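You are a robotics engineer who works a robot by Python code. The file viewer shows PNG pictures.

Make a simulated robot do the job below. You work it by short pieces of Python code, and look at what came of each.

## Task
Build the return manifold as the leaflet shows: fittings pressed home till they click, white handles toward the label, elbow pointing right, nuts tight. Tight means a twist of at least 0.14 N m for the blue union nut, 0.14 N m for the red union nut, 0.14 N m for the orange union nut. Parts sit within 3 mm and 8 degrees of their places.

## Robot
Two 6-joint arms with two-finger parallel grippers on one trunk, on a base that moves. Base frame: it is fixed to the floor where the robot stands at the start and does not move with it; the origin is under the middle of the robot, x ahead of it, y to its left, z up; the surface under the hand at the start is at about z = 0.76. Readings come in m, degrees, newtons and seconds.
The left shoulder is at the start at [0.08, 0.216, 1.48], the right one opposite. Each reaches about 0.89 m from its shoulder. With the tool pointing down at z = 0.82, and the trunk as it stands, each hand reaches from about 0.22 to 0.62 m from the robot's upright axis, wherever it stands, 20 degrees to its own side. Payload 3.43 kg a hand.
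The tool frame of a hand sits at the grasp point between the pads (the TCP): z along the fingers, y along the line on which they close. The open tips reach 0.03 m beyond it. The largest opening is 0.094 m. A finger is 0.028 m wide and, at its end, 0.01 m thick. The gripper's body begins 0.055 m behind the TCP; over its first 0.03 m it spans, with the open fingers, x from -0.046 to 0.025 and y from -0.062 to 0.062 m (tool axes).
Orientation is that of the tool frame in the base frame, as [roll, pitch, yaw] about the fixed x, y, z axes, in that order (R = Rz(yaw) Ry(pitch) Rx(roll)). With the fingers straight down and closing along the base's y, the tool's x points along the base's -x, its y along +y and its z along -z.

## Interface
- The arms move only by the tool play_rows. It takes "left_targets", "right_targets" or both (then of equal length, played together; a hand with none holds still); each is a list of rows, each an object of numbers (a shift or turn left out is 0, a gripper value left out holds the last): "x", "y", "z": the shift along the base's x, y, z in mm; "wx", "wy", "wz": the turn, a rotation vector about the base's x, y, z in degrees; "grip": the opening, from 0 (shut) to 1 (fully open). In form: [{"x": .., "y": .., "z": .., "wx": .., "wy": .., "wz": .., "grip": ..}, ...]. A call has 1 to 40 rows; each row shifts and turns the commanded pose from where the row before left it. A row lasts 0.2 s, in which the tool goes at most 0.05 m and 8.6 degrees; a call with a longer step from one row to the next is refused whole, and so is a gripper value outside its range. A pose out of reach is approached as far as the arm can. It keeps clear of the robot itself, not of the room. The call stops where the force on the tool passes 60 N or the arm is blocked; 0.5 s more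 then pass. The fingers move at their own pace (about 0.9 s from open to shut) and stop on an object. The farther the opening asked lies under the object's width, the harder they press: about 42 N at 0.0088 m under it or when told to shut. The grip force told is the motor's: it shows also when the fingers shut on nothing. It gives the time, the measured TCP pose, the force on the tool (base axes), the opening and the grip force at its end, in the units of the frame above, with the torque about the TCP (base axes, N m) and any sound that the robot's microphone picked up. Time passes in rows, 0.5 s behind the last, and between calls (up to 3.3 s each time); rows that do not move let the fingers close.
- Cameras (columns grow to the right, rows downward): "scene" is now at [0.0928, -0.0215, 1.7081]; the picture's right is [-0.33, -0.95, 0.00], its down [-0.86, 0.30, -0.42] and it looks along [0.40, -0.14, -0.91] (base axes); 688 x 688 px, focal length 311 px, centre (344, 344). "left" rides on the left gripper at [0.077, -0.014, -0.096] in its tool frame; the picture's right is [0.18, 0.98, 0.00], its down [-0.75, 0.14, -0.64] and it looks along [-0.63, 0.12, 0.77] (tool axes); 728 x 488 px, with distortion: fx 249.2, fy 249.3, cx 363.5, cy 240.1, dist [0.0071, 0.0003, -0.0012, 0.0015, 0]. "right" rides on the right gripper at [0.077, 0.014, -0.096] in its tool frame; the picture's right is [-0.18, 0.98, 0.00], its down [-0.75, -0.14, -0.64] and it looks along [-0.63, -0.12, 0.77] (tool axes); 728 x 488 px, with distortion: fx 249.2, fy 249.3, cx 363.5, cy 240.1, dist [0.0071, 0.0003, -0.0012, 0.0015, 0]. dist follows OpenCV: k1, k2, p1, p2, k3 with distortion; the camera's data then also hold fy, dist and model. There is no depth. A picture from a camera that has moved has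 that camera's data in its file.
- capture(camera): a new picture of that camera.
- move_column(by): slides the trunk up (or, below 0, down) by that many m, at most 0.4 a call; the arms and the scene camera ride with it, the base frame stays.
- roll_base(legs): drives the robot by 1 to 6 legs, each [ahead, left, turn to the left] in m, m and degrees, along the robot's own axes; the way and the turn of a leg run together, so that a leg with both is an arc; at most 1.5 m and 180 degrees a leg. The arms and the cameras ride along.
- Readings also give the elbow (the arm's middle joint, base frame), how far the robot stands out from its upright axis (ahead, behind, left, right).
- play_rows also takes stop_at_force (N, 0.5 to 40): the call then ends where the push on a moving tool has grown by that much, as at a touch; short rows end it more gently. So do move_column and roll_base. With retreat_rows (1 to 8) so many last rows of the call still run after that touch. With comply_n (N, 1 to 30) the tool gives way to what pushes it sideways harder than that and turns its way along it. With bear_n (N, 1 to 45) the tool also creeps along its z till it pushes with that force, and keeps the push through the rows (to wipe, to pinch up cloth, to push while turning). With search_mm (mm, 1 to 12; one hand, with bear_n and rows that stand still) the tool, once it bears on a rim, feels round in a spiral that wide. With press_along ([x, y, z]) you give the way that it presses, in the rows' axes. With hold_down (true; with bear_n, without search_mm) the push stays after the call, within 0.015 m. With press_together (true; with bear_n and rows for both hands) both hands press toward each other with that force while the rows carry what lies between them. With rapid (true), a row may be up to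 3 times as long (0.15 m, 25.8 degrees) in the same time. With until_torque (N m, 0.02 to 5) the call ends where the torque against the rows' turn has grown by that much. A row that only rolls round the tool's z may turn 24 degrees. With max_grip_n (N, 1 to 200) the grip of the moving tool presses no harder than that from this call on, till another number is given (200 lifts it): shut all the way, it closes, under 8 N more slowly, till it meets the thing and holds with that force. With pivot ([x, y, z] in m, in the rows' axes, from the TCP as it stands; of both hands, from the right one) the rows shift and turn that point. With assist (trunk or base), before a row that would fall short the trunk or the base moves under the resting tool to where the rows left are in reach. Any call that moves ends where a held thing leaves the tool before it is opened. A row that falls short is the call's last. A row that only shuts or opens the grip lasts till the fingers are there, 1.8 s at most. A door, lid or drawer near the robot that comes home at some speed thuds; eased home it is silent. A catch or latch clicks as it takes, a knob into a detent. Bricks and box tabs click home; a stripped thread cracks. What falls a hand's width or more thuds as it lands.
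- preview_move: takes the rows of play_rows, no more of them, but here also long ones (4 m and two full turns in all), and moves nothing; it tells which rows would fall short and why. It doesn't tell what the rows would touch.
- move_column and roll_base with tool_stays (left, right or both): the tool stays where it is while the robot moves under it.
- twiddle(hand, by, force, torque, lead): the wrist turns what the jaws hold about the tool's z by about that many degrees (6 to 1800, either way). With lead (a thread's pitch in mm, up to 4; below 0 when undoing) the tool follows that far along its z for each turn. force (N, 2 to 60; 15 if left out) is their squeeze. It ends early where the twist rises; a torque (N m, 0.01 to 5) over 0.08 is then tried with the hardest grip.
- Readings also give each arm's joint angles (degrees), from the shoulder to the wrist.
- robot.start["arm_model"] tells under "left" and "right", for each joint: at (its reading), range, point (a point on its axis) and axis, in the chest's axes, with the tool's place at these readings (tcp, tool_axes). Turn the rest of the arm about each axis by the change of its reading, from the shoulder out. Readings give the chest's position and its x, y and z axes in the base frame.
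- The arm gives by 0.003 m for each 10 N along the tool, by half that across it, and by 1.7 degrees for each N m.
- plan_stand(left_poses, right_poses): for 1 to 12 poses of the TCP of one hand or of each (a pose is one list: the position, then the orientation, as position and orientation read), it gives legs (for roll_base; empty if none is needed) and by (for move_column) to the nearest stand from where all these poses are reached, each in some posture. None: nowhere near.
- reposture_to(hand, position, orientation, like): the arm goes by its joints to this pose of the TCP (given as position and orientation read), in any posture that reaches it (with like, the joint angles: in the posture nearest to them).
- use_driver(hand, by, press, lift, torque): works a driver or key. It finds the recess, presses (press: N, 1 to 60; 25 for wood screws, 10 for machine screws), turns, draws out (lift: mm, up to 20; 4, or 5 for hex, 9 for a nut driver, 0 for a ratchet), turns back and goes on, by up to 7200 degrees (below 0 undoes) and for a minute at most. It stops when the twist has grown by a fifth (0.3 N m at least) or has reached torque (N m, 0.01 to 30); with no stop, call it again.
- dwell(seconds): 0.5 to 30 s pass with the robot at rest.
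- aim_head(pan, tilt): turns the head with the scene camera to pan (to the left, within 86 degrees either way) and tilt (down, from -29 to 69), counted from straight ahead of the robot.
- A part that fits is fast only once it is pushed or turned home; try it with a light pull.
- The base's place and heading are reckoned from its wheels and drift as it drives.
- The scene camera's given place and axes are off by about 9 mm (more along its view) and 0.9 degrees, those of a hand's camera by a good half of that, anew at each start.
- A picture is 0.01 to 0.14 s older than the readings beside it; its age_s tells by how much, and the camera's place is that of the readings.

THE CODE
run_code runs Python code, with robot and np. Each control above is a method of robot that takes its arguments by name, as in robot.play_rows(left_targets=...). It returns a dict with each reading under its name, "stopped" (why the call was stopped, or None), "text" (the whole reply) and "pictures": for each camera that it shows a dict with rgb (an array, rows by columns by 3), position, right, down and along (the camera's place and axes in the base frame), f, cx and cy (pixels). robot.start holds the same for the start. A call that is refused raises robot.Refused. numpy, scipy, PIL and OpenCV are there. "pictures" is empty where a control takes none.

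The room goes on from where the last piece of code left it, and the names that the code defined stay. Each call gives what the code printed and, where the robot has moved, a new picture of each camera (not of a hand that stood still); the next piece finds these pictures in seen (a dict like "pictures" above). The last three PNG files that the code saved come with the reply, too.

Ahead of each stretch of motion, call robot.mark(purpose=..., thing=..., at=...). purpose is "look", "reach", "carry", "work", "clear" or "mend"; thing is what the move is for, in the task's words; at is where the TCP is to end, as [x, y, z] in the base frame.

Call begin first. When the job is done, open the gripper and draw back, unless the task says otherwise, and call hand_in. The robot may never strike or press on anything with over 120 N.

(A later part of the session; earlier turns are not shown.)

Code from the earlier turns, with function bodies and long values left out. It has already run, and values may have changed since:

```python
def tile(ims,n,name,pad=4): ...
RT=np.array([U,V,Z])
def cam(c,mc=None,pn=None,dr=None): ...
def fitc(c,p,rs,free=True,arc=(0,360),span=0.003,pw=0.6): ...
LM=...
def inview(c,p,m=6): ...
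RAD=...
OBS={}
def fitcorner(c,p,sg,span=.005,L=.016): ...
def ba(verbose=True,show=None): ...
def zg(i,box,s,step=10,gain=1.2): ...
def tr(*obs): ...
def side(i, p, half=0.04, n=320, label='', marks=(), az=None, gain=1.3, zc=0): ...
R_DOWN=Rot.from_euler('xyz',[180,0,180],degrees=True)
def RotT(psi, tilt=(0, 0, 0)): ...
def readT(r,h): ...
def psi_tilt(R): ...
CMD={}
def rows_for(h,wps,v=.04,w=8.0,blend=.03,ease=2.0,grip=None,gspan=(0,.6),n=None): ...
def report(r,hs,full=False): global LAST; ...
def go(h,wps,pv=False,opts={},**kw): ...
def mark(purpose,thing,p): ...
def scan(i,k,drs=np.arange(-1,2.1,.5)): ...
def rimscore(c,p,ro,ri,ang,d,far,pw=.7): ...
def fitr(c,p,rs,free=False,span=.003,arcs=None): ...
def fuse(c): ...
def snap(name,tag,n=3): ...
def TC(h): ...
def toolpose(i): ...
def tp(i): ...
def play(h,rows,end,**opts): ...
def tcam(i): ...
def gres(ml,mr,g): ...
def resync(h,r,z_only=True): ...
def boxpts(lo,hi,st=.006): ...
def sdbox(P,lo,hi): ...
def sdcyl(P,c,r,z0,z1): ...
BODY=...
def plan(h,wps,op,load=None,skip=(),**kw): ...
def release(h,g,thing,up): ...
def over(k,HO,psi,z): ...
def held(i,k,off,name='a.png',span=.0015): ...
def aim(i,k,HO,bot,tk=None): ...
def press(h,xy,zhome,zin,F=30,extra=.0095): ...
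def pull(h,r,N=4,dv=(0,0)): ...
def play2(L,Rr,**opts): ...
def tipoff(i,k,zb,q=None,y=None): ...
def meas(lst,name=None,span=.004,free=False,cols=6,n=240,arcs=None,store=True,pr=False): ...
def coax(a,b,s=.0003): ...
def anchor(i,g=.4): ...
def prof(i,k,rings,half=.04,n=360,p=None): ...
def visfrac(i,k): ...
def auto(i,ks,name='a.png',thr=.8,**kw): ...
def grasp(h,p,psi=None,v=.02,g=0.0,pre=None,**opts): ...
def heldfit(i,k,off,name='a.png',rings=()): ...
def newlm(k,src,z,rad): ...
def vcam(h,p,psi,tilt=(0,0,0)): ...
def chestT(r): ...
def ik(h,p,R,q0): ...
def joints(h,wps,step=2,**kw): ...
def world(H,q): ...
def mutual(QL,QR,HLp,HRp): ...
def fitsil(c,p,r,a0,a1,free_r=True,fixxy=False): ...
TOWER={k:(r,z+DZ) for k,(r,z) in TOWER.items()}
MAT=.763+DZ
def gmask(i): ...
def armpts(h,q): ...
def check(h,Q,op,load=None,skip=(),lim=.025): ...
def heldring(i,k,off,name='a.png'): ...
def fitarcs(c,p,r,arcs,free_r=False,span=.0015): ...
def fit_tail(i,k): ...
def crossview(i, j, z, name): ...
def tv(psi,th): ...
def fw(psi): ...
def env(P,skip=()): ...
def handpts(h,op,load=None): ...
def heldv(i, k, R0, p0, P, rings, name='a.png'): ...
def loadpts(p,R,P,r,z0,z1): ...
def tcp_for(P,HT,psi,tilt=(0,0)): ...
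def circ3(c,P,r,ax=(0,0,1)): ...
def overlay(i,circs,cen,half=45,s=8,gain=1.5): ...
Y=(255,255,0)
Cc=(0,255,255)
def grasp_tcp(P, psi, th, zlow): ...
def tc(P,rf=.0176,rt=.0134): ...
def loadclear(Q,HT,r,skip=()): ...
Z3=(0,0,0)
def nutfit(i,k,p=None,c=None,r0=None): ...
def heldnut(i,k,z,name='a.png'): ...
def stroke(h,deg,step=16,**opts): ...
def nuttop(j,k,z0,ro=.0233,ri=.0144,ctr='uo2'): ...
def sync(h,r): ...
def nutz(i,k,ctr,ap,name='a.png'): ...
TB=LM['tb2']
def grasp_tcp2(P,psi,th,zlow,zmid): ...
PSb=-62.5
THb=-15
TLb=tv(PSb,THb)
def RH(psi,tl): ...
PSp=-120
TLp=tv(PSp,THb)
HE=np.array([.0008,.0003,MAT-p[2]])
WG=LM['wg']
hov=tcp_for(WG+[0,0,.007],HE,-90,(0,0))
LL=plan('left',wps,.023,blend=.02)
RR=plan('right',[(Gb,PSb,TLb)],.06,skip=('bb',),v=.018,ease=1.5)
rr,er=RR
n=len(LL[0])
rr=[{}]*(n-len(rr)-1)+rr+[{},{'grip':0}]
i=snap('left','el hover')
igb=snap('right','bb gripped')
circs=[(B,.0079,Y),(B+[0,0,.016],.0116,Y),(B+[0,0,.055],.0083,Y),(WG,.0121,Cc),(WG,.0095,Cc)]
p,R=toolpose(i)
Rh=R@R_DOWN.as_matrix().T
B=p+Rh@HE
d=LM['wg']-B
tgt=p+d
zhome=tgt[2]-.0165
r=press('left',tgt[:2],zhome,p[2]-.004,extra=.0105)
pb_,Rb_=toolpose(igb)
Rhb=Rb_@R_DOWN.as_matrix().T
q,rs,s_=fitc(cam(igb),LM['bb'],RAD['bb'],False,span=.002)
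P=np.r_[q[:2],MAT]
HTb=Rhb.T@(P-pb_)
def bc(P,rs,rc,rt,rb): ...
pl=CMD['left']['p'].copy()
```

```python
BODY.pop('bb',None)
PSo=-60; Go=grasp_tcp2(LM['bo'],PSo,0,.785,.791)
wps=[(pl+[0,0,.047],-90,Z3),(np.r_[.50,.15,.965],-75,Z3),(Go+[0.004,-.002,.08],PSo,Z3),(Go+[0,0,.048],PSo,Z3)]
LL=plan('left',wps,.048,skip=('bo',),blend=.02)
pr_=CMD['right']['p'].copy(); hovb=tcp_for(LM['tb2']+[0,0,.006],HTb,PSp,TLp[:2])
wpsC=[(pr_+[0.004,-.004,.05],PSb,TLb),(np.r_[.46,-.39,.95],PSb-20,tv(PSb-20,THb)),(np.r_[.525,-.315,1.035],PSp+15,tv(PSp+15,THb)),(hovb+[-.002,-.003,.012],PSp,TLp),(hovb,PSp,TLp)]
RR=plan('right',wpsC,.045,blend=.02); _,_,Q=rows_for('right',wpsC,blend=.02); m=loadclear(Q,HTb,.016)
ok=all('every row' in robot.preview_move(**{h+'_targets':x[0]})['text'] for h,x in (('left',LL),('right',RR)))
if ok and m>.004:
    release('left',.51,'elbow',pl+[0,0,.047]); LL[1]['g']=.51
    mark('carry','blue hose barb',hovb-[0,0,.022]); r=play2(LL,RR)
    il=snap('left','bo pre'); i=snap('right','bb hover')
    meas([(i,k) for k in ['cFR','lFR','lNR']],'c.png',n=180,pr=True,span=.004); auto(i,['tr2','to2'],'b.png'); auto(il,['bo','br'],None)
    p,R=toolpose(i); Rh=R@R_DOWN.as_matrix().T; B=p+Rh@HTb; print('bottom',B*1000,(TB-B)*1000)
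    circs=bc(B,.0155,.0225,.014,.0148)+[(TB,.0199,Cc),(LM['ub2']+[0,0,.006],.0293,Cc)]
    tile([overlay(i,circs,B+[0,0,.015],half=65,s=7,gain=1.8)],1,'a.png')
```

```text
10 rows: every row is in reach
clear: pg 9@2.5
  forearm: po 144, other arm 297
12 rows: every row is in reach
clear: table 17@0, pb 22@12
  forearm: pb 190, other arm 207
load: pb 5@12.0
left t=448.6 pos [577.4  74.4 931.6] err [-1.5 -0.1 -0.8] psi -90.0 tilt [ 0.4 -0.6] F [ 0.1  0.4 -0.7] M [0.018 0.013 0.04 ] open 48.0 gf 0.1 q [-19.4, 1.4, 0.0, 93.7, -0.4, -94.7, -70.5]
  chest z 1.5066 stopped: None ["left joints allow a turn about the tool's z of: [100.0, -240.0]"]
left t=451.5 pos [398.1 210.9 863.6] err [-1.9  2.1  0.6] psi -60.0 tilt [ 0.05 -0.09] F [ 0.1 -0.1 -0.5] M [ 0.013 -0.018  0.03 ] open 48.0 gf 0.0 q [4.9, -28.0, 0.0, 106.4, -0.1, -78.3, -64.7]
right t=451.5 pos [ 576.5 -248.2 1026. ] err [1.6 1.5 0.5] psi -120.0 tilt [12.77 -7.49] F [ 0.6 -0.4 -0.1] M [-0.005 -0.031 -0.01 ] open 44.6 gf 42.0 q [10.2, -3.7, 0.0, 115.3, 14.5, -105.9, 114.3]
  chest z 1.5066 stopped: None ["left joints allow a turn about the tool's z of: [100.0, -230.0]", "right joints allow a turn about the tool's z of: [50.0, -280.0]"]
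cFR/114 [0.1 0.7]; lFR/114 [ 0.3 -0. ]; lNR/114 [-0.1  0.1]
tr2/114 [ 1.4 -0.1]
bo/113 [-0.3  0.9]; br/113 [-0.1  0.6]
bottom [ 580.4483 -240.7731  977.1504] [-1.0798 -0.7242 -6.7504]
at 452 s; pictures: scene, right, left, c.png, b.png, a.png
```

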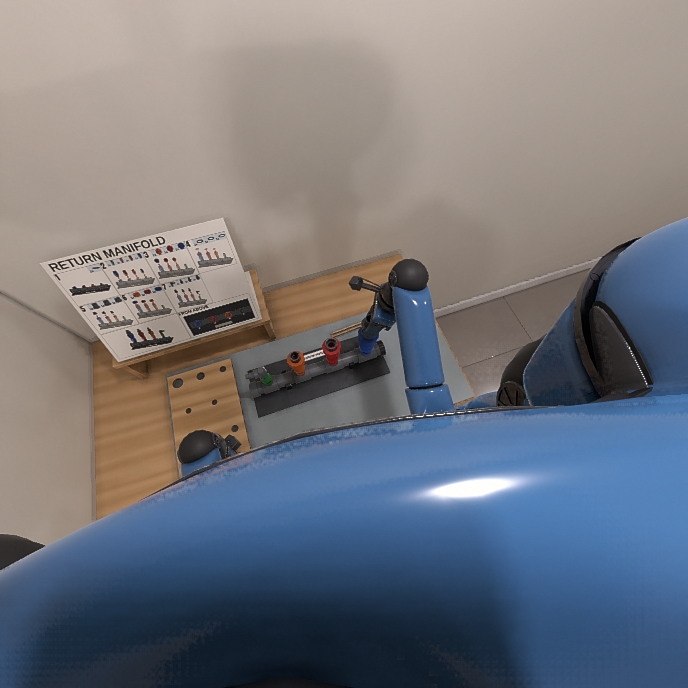

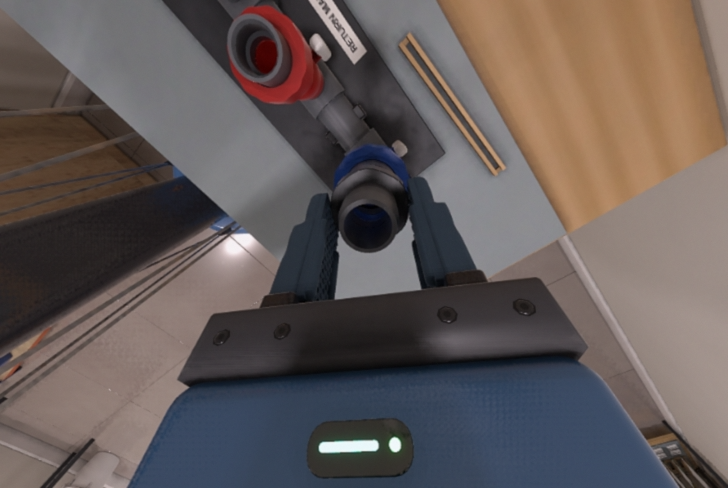

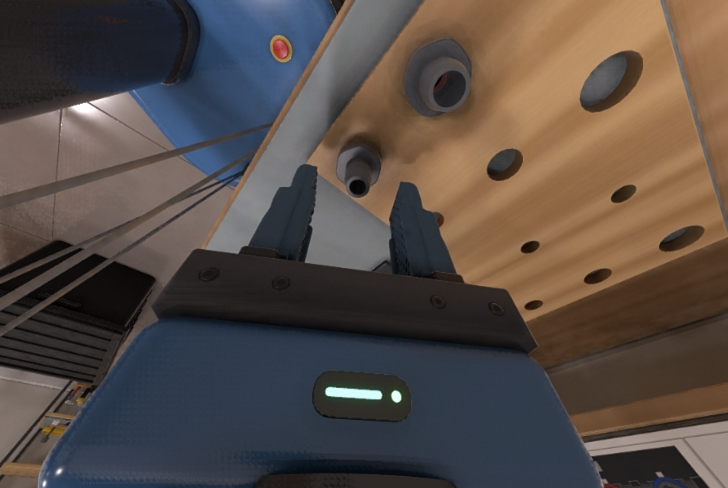

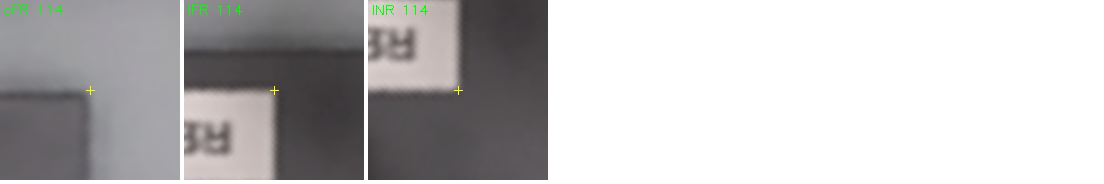

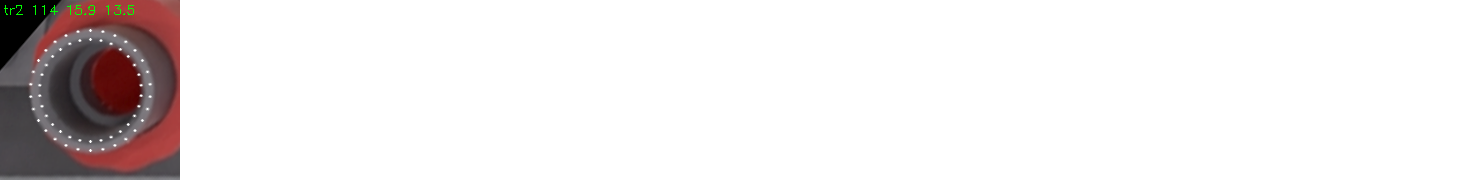

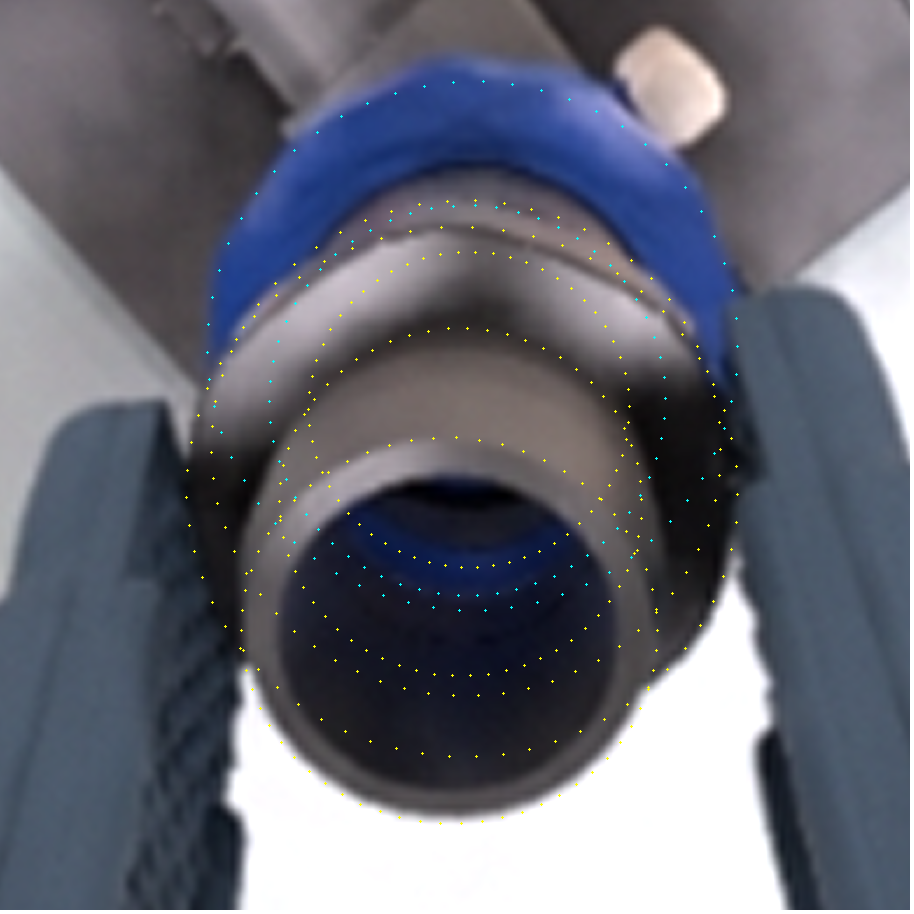

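```python
ba(verbose=False); p,R=toolpose(i); Rh=R@R_DOWN.as_matrix().T; B=p+Rh@HTb; d=LM['tb2']-B; print(p*1000,d*1000,LM['tr2']*1000)
anchor(i,.45); tgt=p+d; zhome=tgt[2]-.0162; f_=np.array([np.cos(np.radians(PSp)),np.sin(np.radians(PSp))])
mark('work','blue hose barb',np.r_[tgt[:2],zhome])
r=go('right',[(np.r_[tgt[:2],p[2]-.004],PSp,TLp),(np.r_[tgt[:2],zhome+.002],PSp,TLp),(np.r_[tgt[:2]-f_*.0009,zhome-.0105],PSp,TLp)],v=.005,blend=.002,ease=1,opts=dict(stop_at_force=34))
print('heard',r.get('heard'),'zhome',zhome)
```

```text
[ 575.7028 -248.9916 1026.6561] [-0.8051 -0.5091 -7.0973] [ 580.0632 -131.1653  962.6551]
right t=453.3 pos [ 574.8 -248.6 1003.2] err [-0.6  0.1 10.3] psi -119.7 tilt [13.02 -7.66] F [-2.4 -3.  25.5] M [0.16  0.208 0.02 ] open 44.6 gf 42.3 q [10.5, -4.4, 0.0, 111.3, 14.5, -101.4, 112.7]
  chest z 1.5067 stopped: None ["right joints allow a turn about the tool's z of: [60.0, -280.0]", 'heard: snap']
heard snap zhome 1.0033588706522283
at 453 s; pictures: scene, right
```

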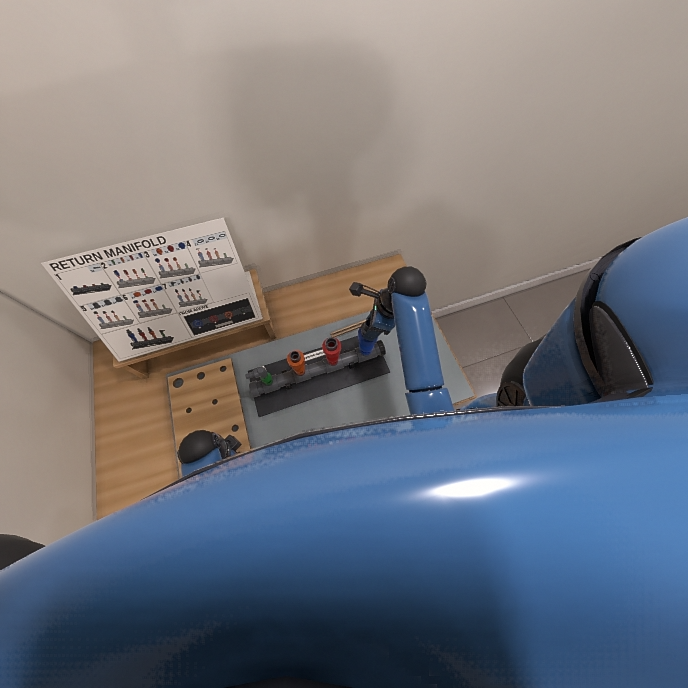

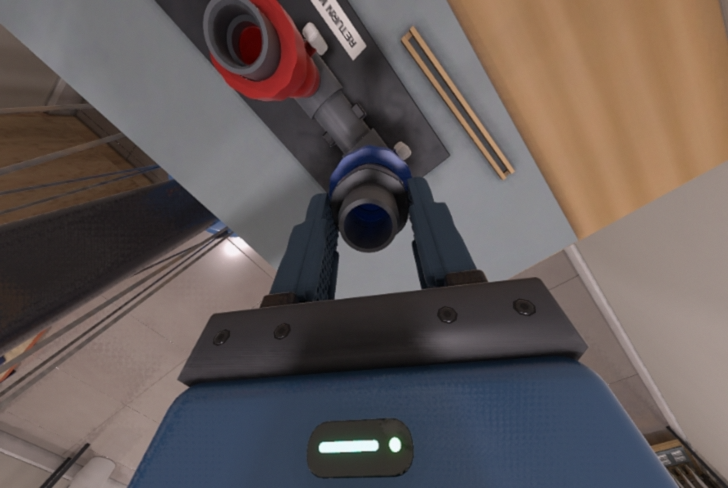

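```python
F=(RT@r['right_force'])[2]; dz=(F+4)*.00041+.0003
rows,end,Q=rows_for('right',[(CMD['right']['p']+[f_[0]*.0009,f_[1]*.0009,dz],PSp,TLp)],v=.008,ease=1); r2=play('right',rows+[{},{}],end)
pr_=CMD['right']['p'].copy(); TOWER['pb']=(.0225,.984)
wpsR=[(pr_+[f_[0]*.03,f_[1]*.03,.025],PSp,TLp),(np.r_[.520,-.365,1.035],PSp,TLp)]
RR=plan('right',wpsR,.062,blend=.02)
p,R=toolpose(il); print(p*1000,CMD['left']['p']*1000,LM['bo']*1000); anchor(il,.5); Go=grasp_tcp2(LM['bo'],PSo,0,.785,.791)
LL=plan('left',[(Go,PSo,Z3)],.048,skip=('bo',),v=.018,ease=1.5)
```

```text
right t=454.4 pos [ 575.  -248.9 1003.3] err [ 0.1  0.6 -2. ] psi -119.7 tilt [13.03 -7.43] F [ 0.3  1.6 -7.1] M [ 0.11  -0.053  0.03 ] open 44.6 gf 42.1 q [10.5, -4.7, 0.0, 112.0, 14.5, -101.8, 112.8]
  chest z 1.5062 stopped: None ["right joints allow a turn about the tool's z of: [50.0, -280.0]"]
6 rows: every row is in reach
clear: pb 8@0
  forearm: pb 170, other arm 330
[398.4397 209.6806 863.679 ] [399.9904 208.727  863.    ] [399.0412 210.4467 824.4096]
5 rows: every row is in reach
clear: tray 4@5, table 18@5
  forearm: bo 146, other arm 331
at 454 s; pictures: scene
```

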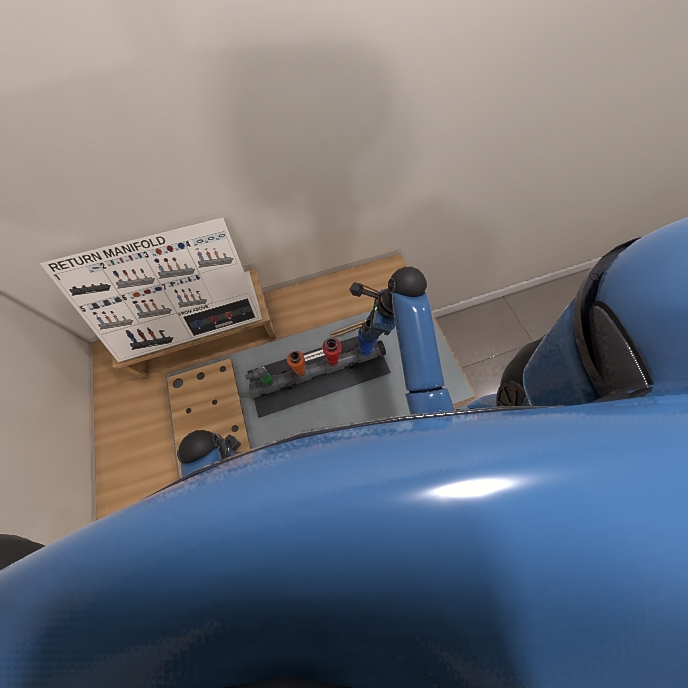

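```python
release('right',.68,'blue hose barb',np.r_[.520,-.365,1.035]); RR[1]['g']=.68
rl,el_=LL; n=max(len(RR[0]),len(rl)+1); rl=rl+[{}]*(n-len(rl))+[{'grip':0}]; el_['g']=0
mark('reach','orange hose barb',Go); r=play2((rl,el_),RR)
ig=snap('left','bo gripped'); ir=snap('right','parked')
auto(ig,['br'],None); ba(verbose=False); p,R=toolpose(ig); Rh=R@R_DOWN.as_matrix().T; off=Rh.T@(LM['bo']-p); print(p*1000,off*1000)
q=heldfit(ig,'bo',off,name=None); HO_=tipoff(ig,'bo',MAT,q,y=.0002)
P=p+Rh@HO_
tile([overlay(ig,bc(P,.0093,.0163,.0077,.009),P+[0,0,.04],half=55,s=7,gain=2)],1,'a.png')
```

```text
right t=456.1 pos [ 575.  -248.8 1003. ] err [ 0.1  0.7 -2.3] psi -119.7 tilt [12.98 -7.52] F [-0.2  0.9  0.2] M [ 0.021 -0.007 -0.01 ] open 63.6 gf 0.0 q [10.5, -4.7, 0.0, 111.8, 14.4, -101.6, 112.8]
  chest z 1.5059 stopped: None ["right joints allow a turn about the tool's z of: [50.0, -280.0]"]
left t=458.6 pos [400.6 207.3 815.7] err [ 0.6 -1.5  0.7] psi -60.0 tilt [ 0.05 -0.09] F [0.1 0.4 0.3] M [ 0.011 -0.008  0.   ] open 32.7 gf 42.1 q [4.2, -24.6, 0.0, 95.0, -0.1, -70.4, -64.0]
right t=458.6 pos [ 521.2 -364.4 1033.9] err [ 1.2  0.6 -1.1] psi -119.7 tilt [12.98 -7.52] F [0.6 0.1 0.8] M [0.03  0.005 0.01 ] open 63.6 gf 0.1 q [33.6, -4.4, 0.0, 117.5, 16.4, -113.1, 92.6]
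  chest z 1.5059 stopped: None ["left joints allow a turn about the tool's z of: [100.0, -230.0]", "right joints allow a turn about the tool's z of: [80.0, -260.0]"]
br/115 [-0.5  0. ]
[401.008  207.7827 815.8342] [-3.3236 -0.3799  8.5483]
held bo map [-3.32 -0.38  8.55] fit [-2.24  0.36  8.55]
top [-3.32 -0.38  8.55] tip [ -2.79   0.2  -48.42]
at 459 s; pictures: scene, right, left, a.png
```

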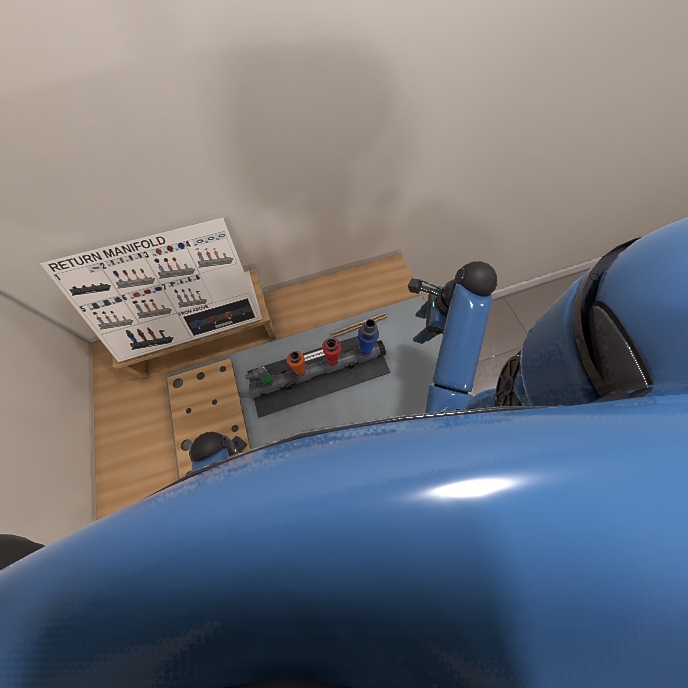

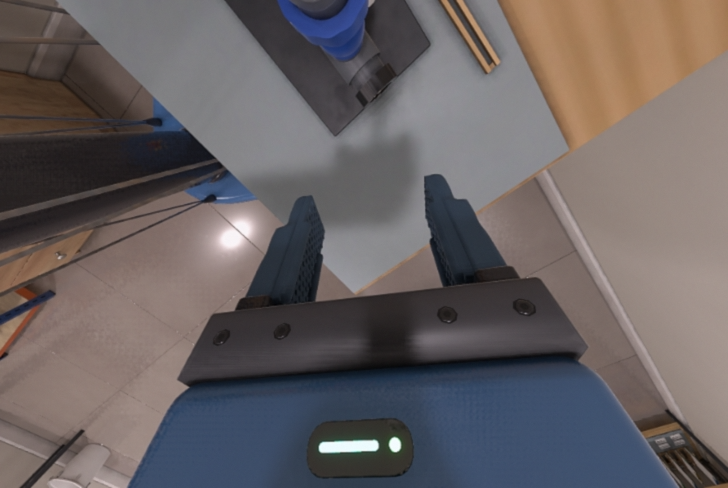

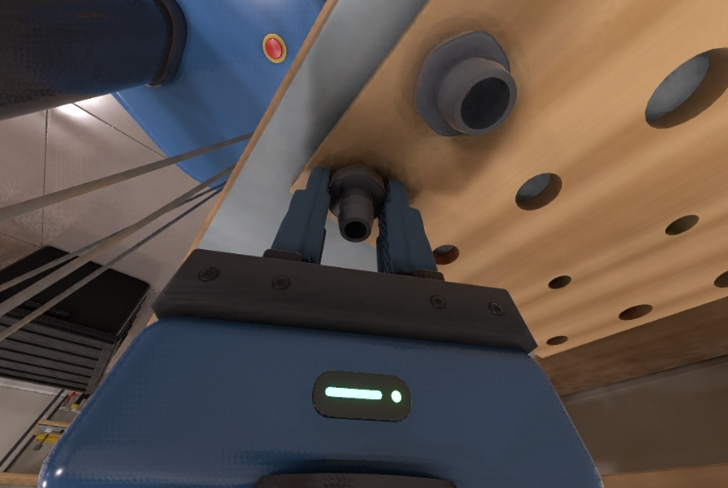

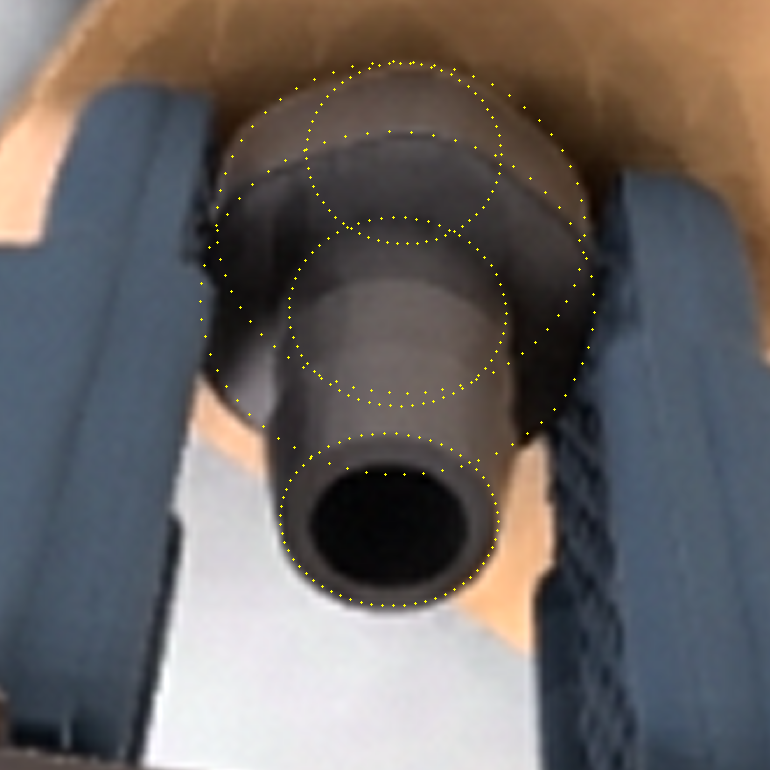

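```python
HO_=np.array([-.0026,.0003,-.0484]); BODY.pop('bo',None); TOWER['pb']=(.0225,1.012)
TO=LM['to2']; print(TO*1000); hov=tcp_for(TO+[0,0,.006],HO_,PSo,(0,0)); pl=CMD['left']['p'].copy()
wps=[(pl+[0,0,.035],PSo,Z3),(np.r_[.44,.15,.93],PSo,Z3),(np.r_[.525,.02,1.02],PSo,Z3),(hov+[-.003,.002,.012],PSo,Z3),(hov,PSo,Z3)]
rows,end=plan('left',wps,.033,blend=.02); _,_,Q=rows_for('left',wps,blend=.02); m=loadclear(Q,HO_,.010)
if 'every row' in robot.preview_move(left_targets=rows)['text'] and m>.004:
    mark('carry','orange hose barb',hov-[0,0,.022]); r=play('left',rows,end)
    i=snap('left','bo hover')
    meas([(i,k) for k in ['cFL','cNL','lFL','lNL']],'c.png',n=180,pr=True,span=.004); auto(i,['tr2'],'b.png')
    p,R=toolpose(i); Rh=R@R_DOWN.as_matrix().T; B=p+Rh@HO_; print('bottom',B*1000,(TO-B)*1000)
    circs=bc(B,.0093,.0163,.0077,.009)+[(TO,.0137,Cc),(LM['uo2']+[0,0,.006],.0233,Cc),(LM['uo2']+[0,0,.006],.0144,Cc)]
    tile([overlay(i,circs,B+[0,0,.01],half=60,s=7,gain=1.8)],1,'a.png')
```

```text
[579.7371 -26.7544 957.9092]
12 rows: every row is in reach
clear: tray 4@0, table 18@0, po 23@12
  forearm: br 154, other arm 228
load: po 5@12.0
left t=461.5 pos [ 578.9  -27.2 1012.6] err [-1.9  2.   0.3] psi -60.0 tilt [-0.04 -0.14] F [ 0.1 -0.9  0.6] M [ 0.016 -0.038  0.01 ] open 32.7 gf 42.1 q [-32.7, 10.0, 0.0, 97.9, -0.1, -107.9, -27.1]
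  chest z 1.5062 stopped: None ["left joints allow a turn about the tool's z of: [140.0, -200.0]"]
cFL/117 [-0.  -0.1]; lFL/117 [-0.  -0.1]; lNL/117 [-0.  -0.2]

bottom [577.7761 -25.1422 965.1129] [ 1.9611 -1.6122 -7.2037]
at 461 s; pictures: scene, left, c.png, a.png
```

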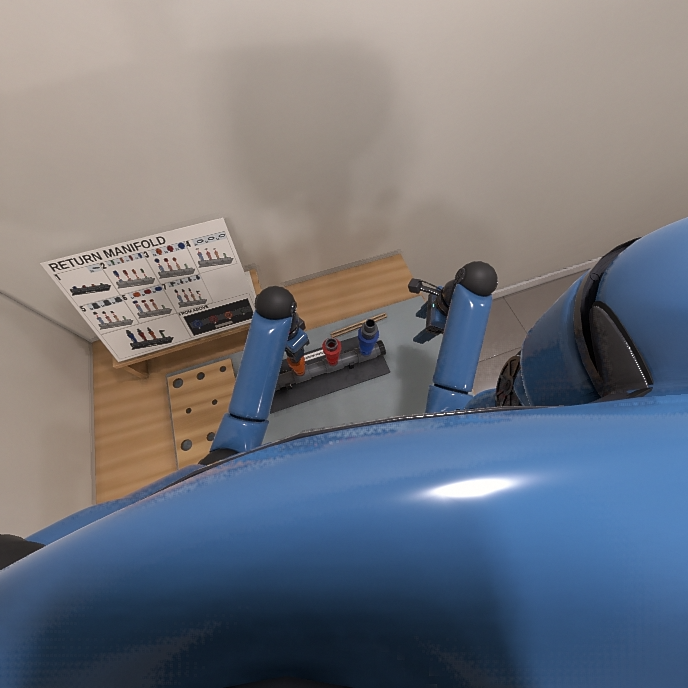

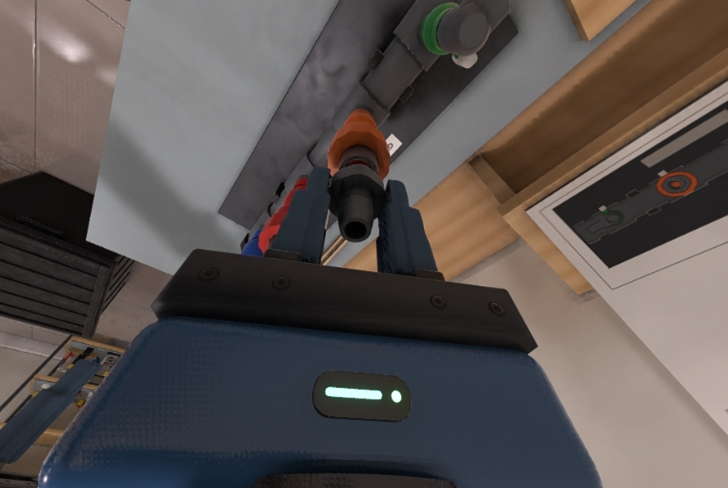

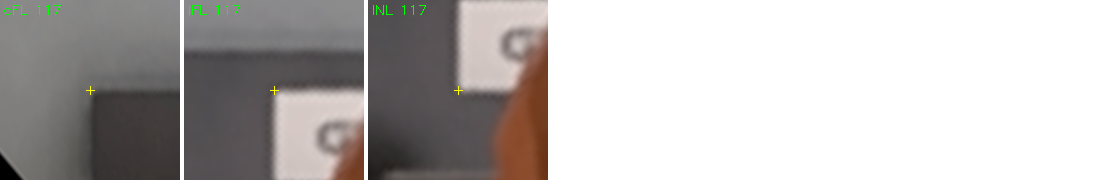

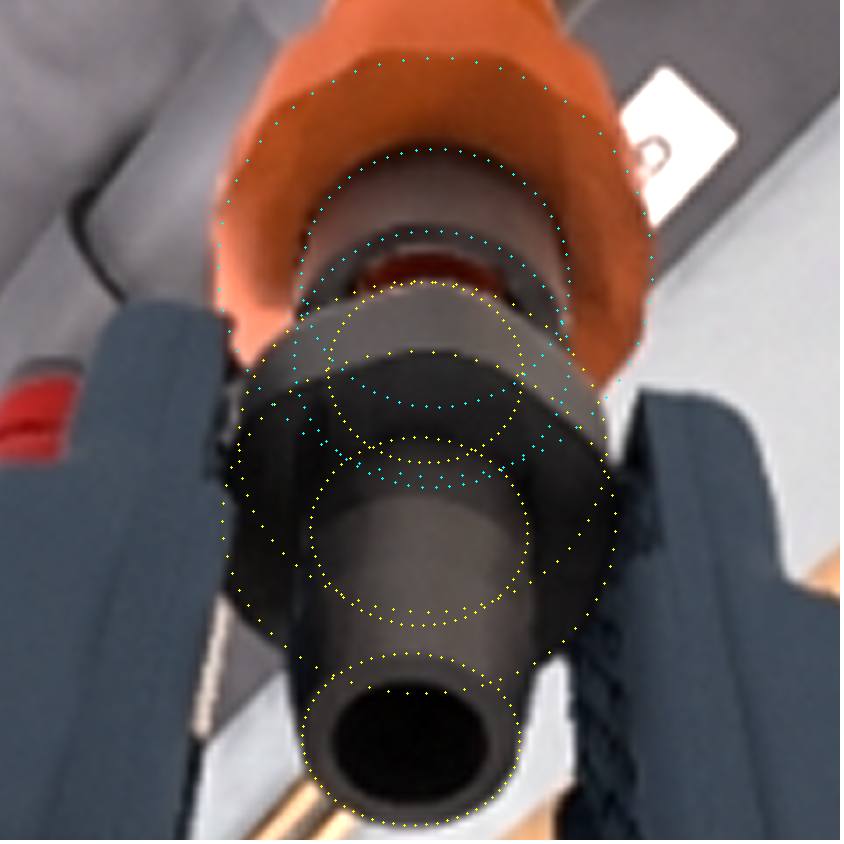

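```python
ba(verbose=False); p,R=toolpose(i); Rh=R@R_DOWN.as_matrix().T; B=p+Rh@HO_; T_=np.r_[LM['uo2'][:2],.9584]; d=T_-B; print(p*1000,d*1000,CMD['left']['p']*1000)
anchor(i,.45); tgt=p+d; zhome=tgt[2]-.0162
mark('work','orange hose barb',np.r_[tgt[:2],zhome])
r=press('left',tgt[:2],zhome,p[2]-.004,extra=.0105); print('heard',r.get('heard'),'zhome',zhome)
if r.get('heard')=='snap' and r['stopped'] is None: r2=pull('left',r,4)
```

```text
[ 578.751   -27.4575 1013.4673] [ 1.7598 -1.3403 -6.6658] [ 580.7773  -29.1561 1012.3092]
left t=463.3 pos [581.7 -29.7 989.6] err [ 1.2 -0.9  9.5] psi -59.8 tilt [ 0.15 -0.26] F [-2.2  1.5 24.1] M [0.125 0.172 0.02 ] open 32.7 gf 42.1 q [-32.7, 10.0, 0.0, 93.1, -0.2, -103.2, -27.2]
  chest z 1.5075 stopped: None ["left joints allow a turn about the tool's z of: [140.0, -200.0]", 'heard: snap']
heard snap zhome 0.9906015603017577
left t=464.4 pos [582.1 -29.5 990.1] err [ 1.6 -0.7 -1.8] psi -59.9 tilt [ 0.14 -0.04] F [-0.2 -0.7 -7.1] M [ 0.022 -0.077  0.   ] open 32.7 gf 41.6 q [-32.8, 9.7, 0.0, 93.9, -0.1, -103.7, -27.1]
  chest z 1.5061 stopped: None ["left joints allow a turn about the tool's z of: [140.0, -200.0]"]
at 464 s; pictures: scene, left
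```

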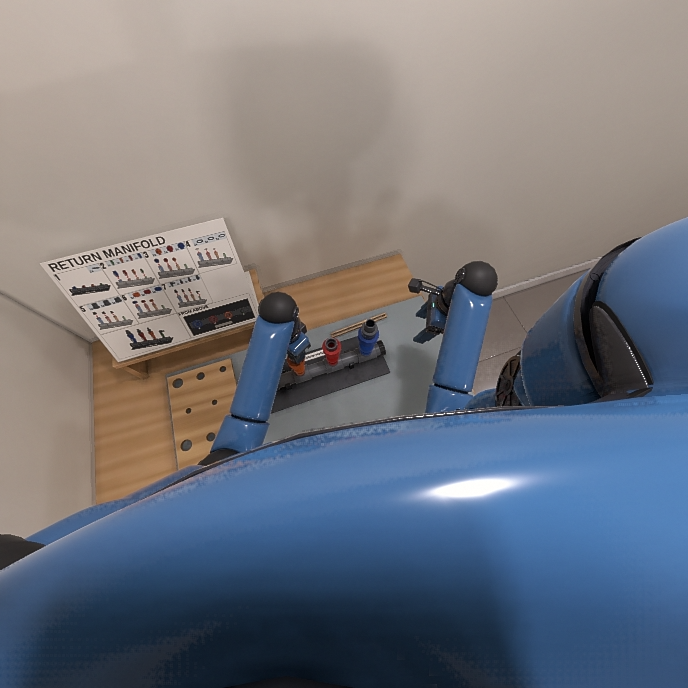

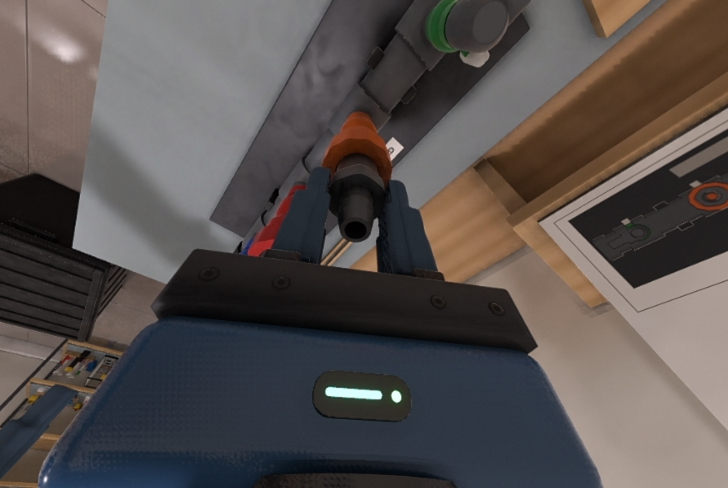

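```python
TOWER['po']=(.0165,.9995); pl=CMD['left']['p'].copy(); Gr=grasp_tcp2(LM['br'],PSo,0,.785,.791)
wps=[(pl+[-.02,.0346,.012],PSo,Z3),(np.r_[.47,.17,.97],PSo,Z3),(Gr+[0.003,-.004,.08],PSo,Z3),(Gr+[0,0,.048],PSo,Z3)]
rows,end=plan('left',wps+[(Gr,PSo,Z3)],.054,skip=('br',),blend=.02)
if 'every row' in robot.preview_move(left_targets=rows)['text']:
    release('left',.57,'orange hose barb',pl+[-.02,.035,.012])
    rows,end=plan('left',wps,.054,skip=('br',),blend=.02)
    mark('reach','red hose barb',Gr); r=play('left',rows,end)
    il=snap('left','br pre'); auto(il,['br'],'b.png'); ba(verbose=False); print(toolpose(il)[0]*1000,CMD['left']['p']*1000,LM['br']*1000)
```

```text
14 rows: left hand would fall short: row 11, 12 (row 11: the arm would meet the robot's body; short by 0.019 m and 0.0 degrees; no clear posture reaches the last pose from here; it does with the base 0.071 m ahead and 0.071 to the left; it does with the tool turned by [-5.0, 14.0, 0.0] degrees about the base axes; with assist the robot looks for a place from which the rows are in reach)
clear: tray 4@14, po 10@0, table 18@14
  forearm: po 143, other arm 223
at 464 s; pictures: scene
```

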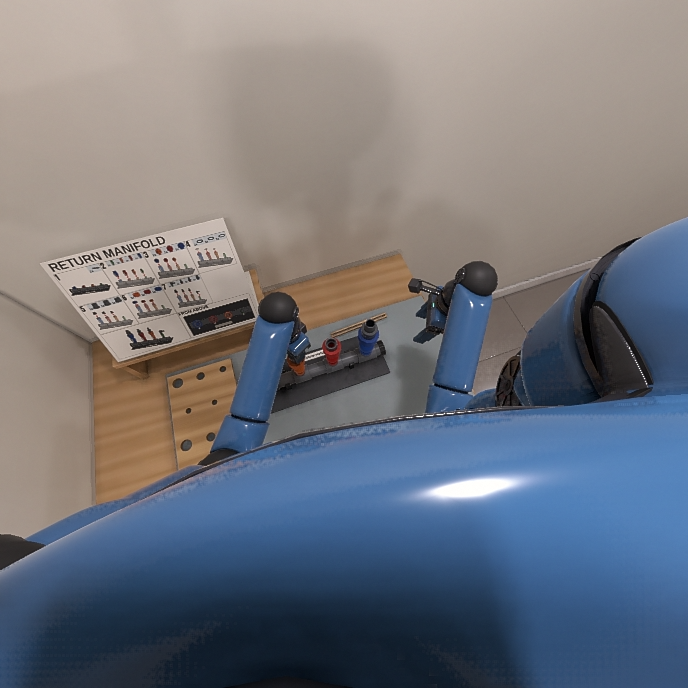

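```python
TRt=np.r_[LM['ur2'][:2],.9635]
for ps_,th,pp in [(-60,-8,-120),(-60,-12,-120),(-60,-16,-120),(0,-10,60),(0,-14,60)]:
    tl_=tv(ps_,th); Gr=grasp_tcp2(LM['br'],ps_,th,.7840,.791); H_=RH(ps_,tl_).T@(np.r_[LM['br'][:2],MAT]-Gr); tp_=tv(pp,th); hv=tcp_for(TRt+[0,0,.006],H_,pp,tp_[:2])
    w1=[(pl+[-.02,.0346,.012],PSo,Z3),(np.r_[.47,.17,.97],(PSo+ps_)/2,tv(ps_,th/2)),(Gr+[0.003,-.004,.075],ps_,tl_),(Gr+[0,0,.048],ps_,tl_),(Gr,ps_,tl_)]
    w2=[(Gr+[0,0,.035],ps_,tl_),(np.r_[.45,.15,.92],ps_+(pp-ps_)*.4,tv(ps_+(pp-ps_)*.4,th)),(np.r_[.50,-.06,1.01],pp,tp_),(hv+[-.004,0,.012],pp,tp_),(hv,pp,tp_),(hv-[0,0,.03],pp,tp_)]
    rows,end,Q=rows_for('left',w1+w2,blend=.01); print(ps_,th,pp,len(rows),robot.preview_move(left_targets=rows[:40])['text'][:160])
```

```text
-60 -8 -120 28 every row is in reach
-60 -12 -120 28 every row is in reach
-60 -16 -120 28 every row is in reach
0 -10 60 28 every row is in reach
0 -14 60 28 every row is in reach
at 464 s; pictures: scene
```

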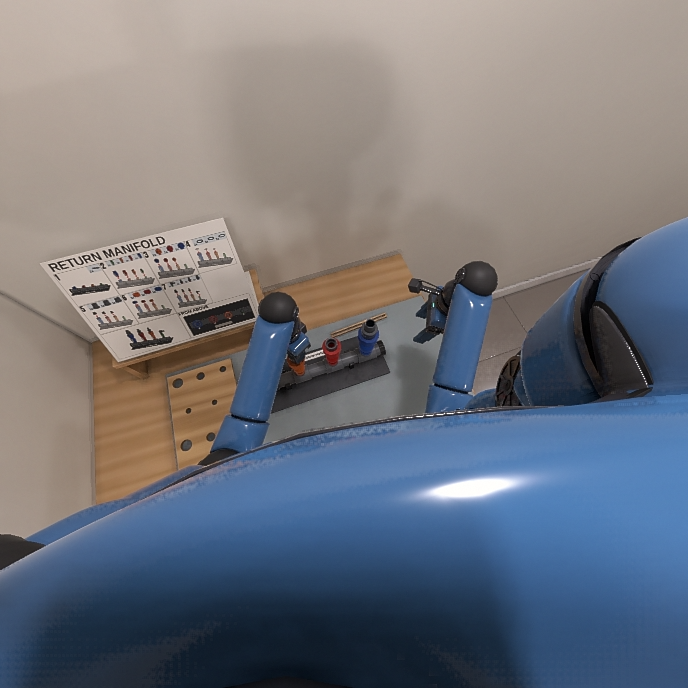

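```python
PSr=-60; THr=-10; TLr=tv(PSr,THr); Gr=grasp_tcp2(LM['br'],PSr,THr,.7840,.791)
wps=[(pl+[-.02,.0346,.012],PSo,Z3),(np.r_[.47,.17,.97],PSr,tv(PSr,THr/2)),(Gr+[0.003,-.004,.075],PSr,TLr),(Gr+[0,0,.048],PSr,TLr)]
rows,end=plan('left',wps+[(Gr,PSr,TLr)],.054,skip=('br',),blend=.02)
if 'every row' in robot.preview_move(left_targets=rows)['text']:
    release('left',.57,'orange hose barb',pl+[-.02,.035,.012])
    rows,end=plan('left',wps,.054,skip=('br',),blend=.02)
    mark('reach','red hose barb',Gr); r=play('left',rows,end)
    il=snap('left','br pre'); auto(il,['br'],'b.png'); ba(verbose=False); print(toolpose(il)[0]*1000,CMD['left']['p']*1000,LM['br']*1000)
```

```text
14 rows: every row is in reach
clear: tray 3@14, po 10@0, table 17@14
  forearm: po 143, other arm 223
left t=465.9 pos [582.2 -30.1 989.8] err [ 1.7 -1.3 -2.1] psi -59.9 tilt [0.09 0.05] F [ 0.5  0.1 -0.1] M [-0.021  0.007  0.02 ] open 53.7 gf 0.0 q [-32.7, 9.9, 0.0, 93.6, -0.1, -103.6, -27.1]
  chest z 1.5063 stopped: None ["left joints allow a turn about the tool's z of: [140.0, -200.0]"]
13 rows: every row is in reach
clear: po 10@0
  forearm: po 143, other arm 223
left t=468.8 pos [402.3 275.1 862.8] err [ 0.2 -1.9 -1.2] psi -59.9 tilt [8.84 4.89] F [ 0.3 -0.4  0.1] M [ 0.017  0.023 -0.03 ] open 53.7 gf 0.1 q [15.0, -23.6, 0.0, 102.9, -9.8, -82.0, -73.2]
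  chest z 1.5063 stopped: None ["left joints allow a turn about the tool's z of: [90.0, -240.0]"]
br/118 [ 0.3 -0.4]
[402.2006 276.4996 862.8131] [402.0994 277.0161 863.9753] [399.0033 282.3882 824.3579]
at 469 s; pictures: scene, left, b.png
```

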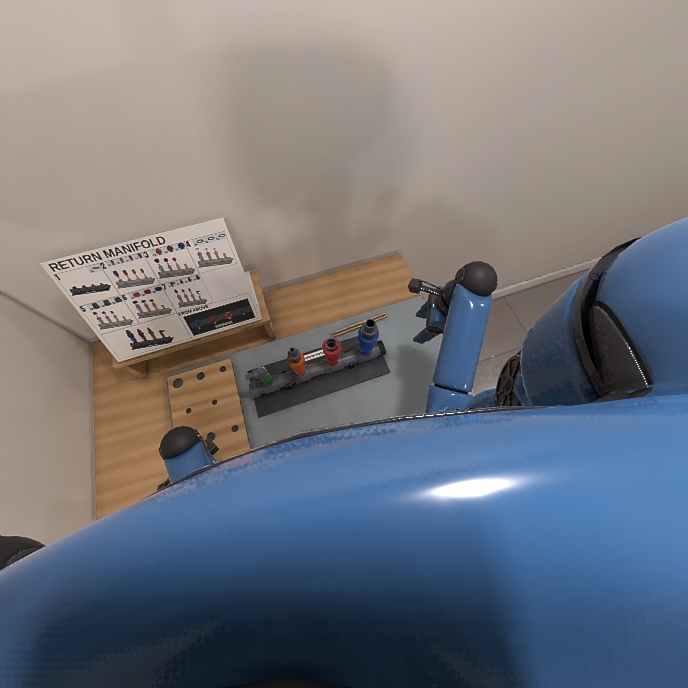

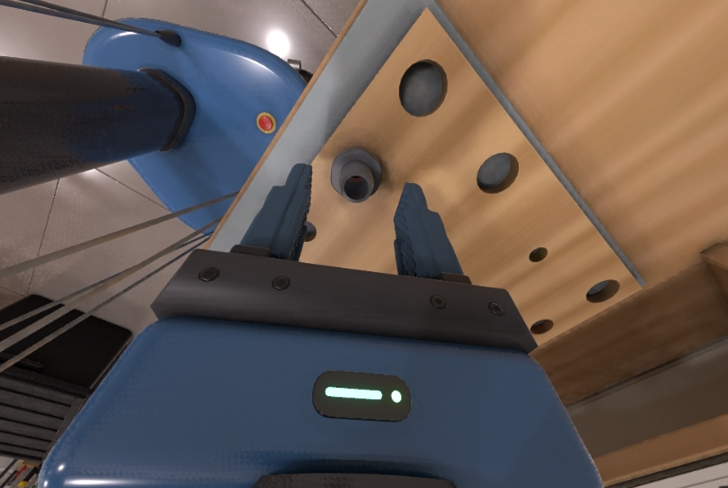

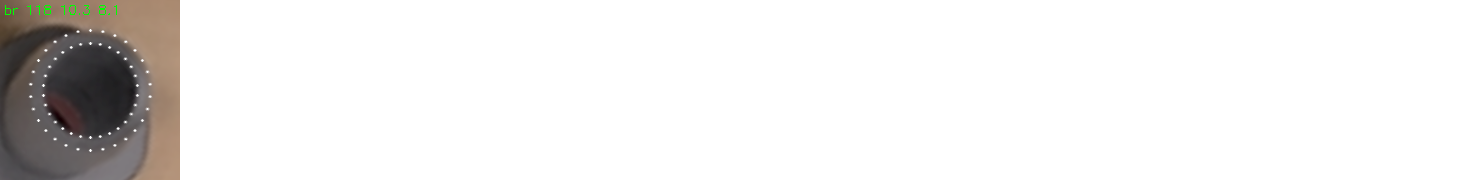

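```python
anchor(il,.6); Gr=grasp_tcp2(LM['br'],PSr,THr,.7845,.791)
rows,end,Q=rows_for('left',[(Gr,PSr,TLr)],v=.018,ease=1.5); end['g']=0
r=play('left',rows+[{},{'grip':0}],end)
ig=snap('left','br gripped'); p,R=toolpose(ig); Rh=R@R_DOWN.as_matrix().T
q,rs,s_=fitc(cam(ig),LM['br'],RAD['br'],False,span=.002); print('top seen',q*1000,'map',LM['br']*1000,p*1000)
P=np.r_[q[:2],MAT]; HR_=Rh.T@(P-p); print(HR_*1000, (Rh.T@(np.r_[LM['br'][:2],MAT]-p))*1000)
tile([overlay(ig,bc(P,.012,.019,.0103,.0116),P+[0,0,.04],half=55,s=7,gain=2)],1,'a.png')
BODY.pop('br',None); pl=CMD['left']['p'].copy(); PSp=-120; TLp=tv(PSp,THr); hov=tcp_for(TRt+[0,0,.006],HR_,PSp,TLp[:2])
wps=[(pl+[0,0,.035],PSr,TLr),(np.r_[.445,.15,.92],-84,tv(-84,THr)),(np.r_[.495,-.06,1.01],-112,tv(-112,THr)),(np.r_[.53,-.125,1.03],PSp,TLp),(hov+[-.003,0,.012],PSp,TLp),(hov,PSp,TLp)]
rows,end=plan('left',wps,.038,blend=.02); _,_,Q=rows_for('left',wps,blend=.02); m=loadclear(Q,HR_,.013)
```

```text
left t=471.2 pos [403.9 276.1 814.9] err [ 1.7 -0.8 -1.6] psi -59.9 tilt [8.87 5.03] F [ 0.3  0.7 -0.6] M [-0.004 -0.041  0.03 ] open 37.8 gf 41.4 q [14.7, -20.7, 0.0, 92.0, -10.2, -74.3, -71.5]
  chest z 1.5067 stopped: None ["left joints allow a turn about the tool's z of: [100.0, -240.0]"]
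top seen [399.2468 283.166  824.3579] map [399.0033 282.3882 824.3579] [403.2094 276.3414 815.4274]
[  0.7087  -0.061  -48.6512] [  1.2506  -0.6618 -48.5533]
16 rows: every row is in reach
clear: tray 4@0, table 17@0, pr 21@16
  forearm: po 146, other arm 91
load: pr 5@16.0
at 471 s; pictures: scene, left, a.png
```

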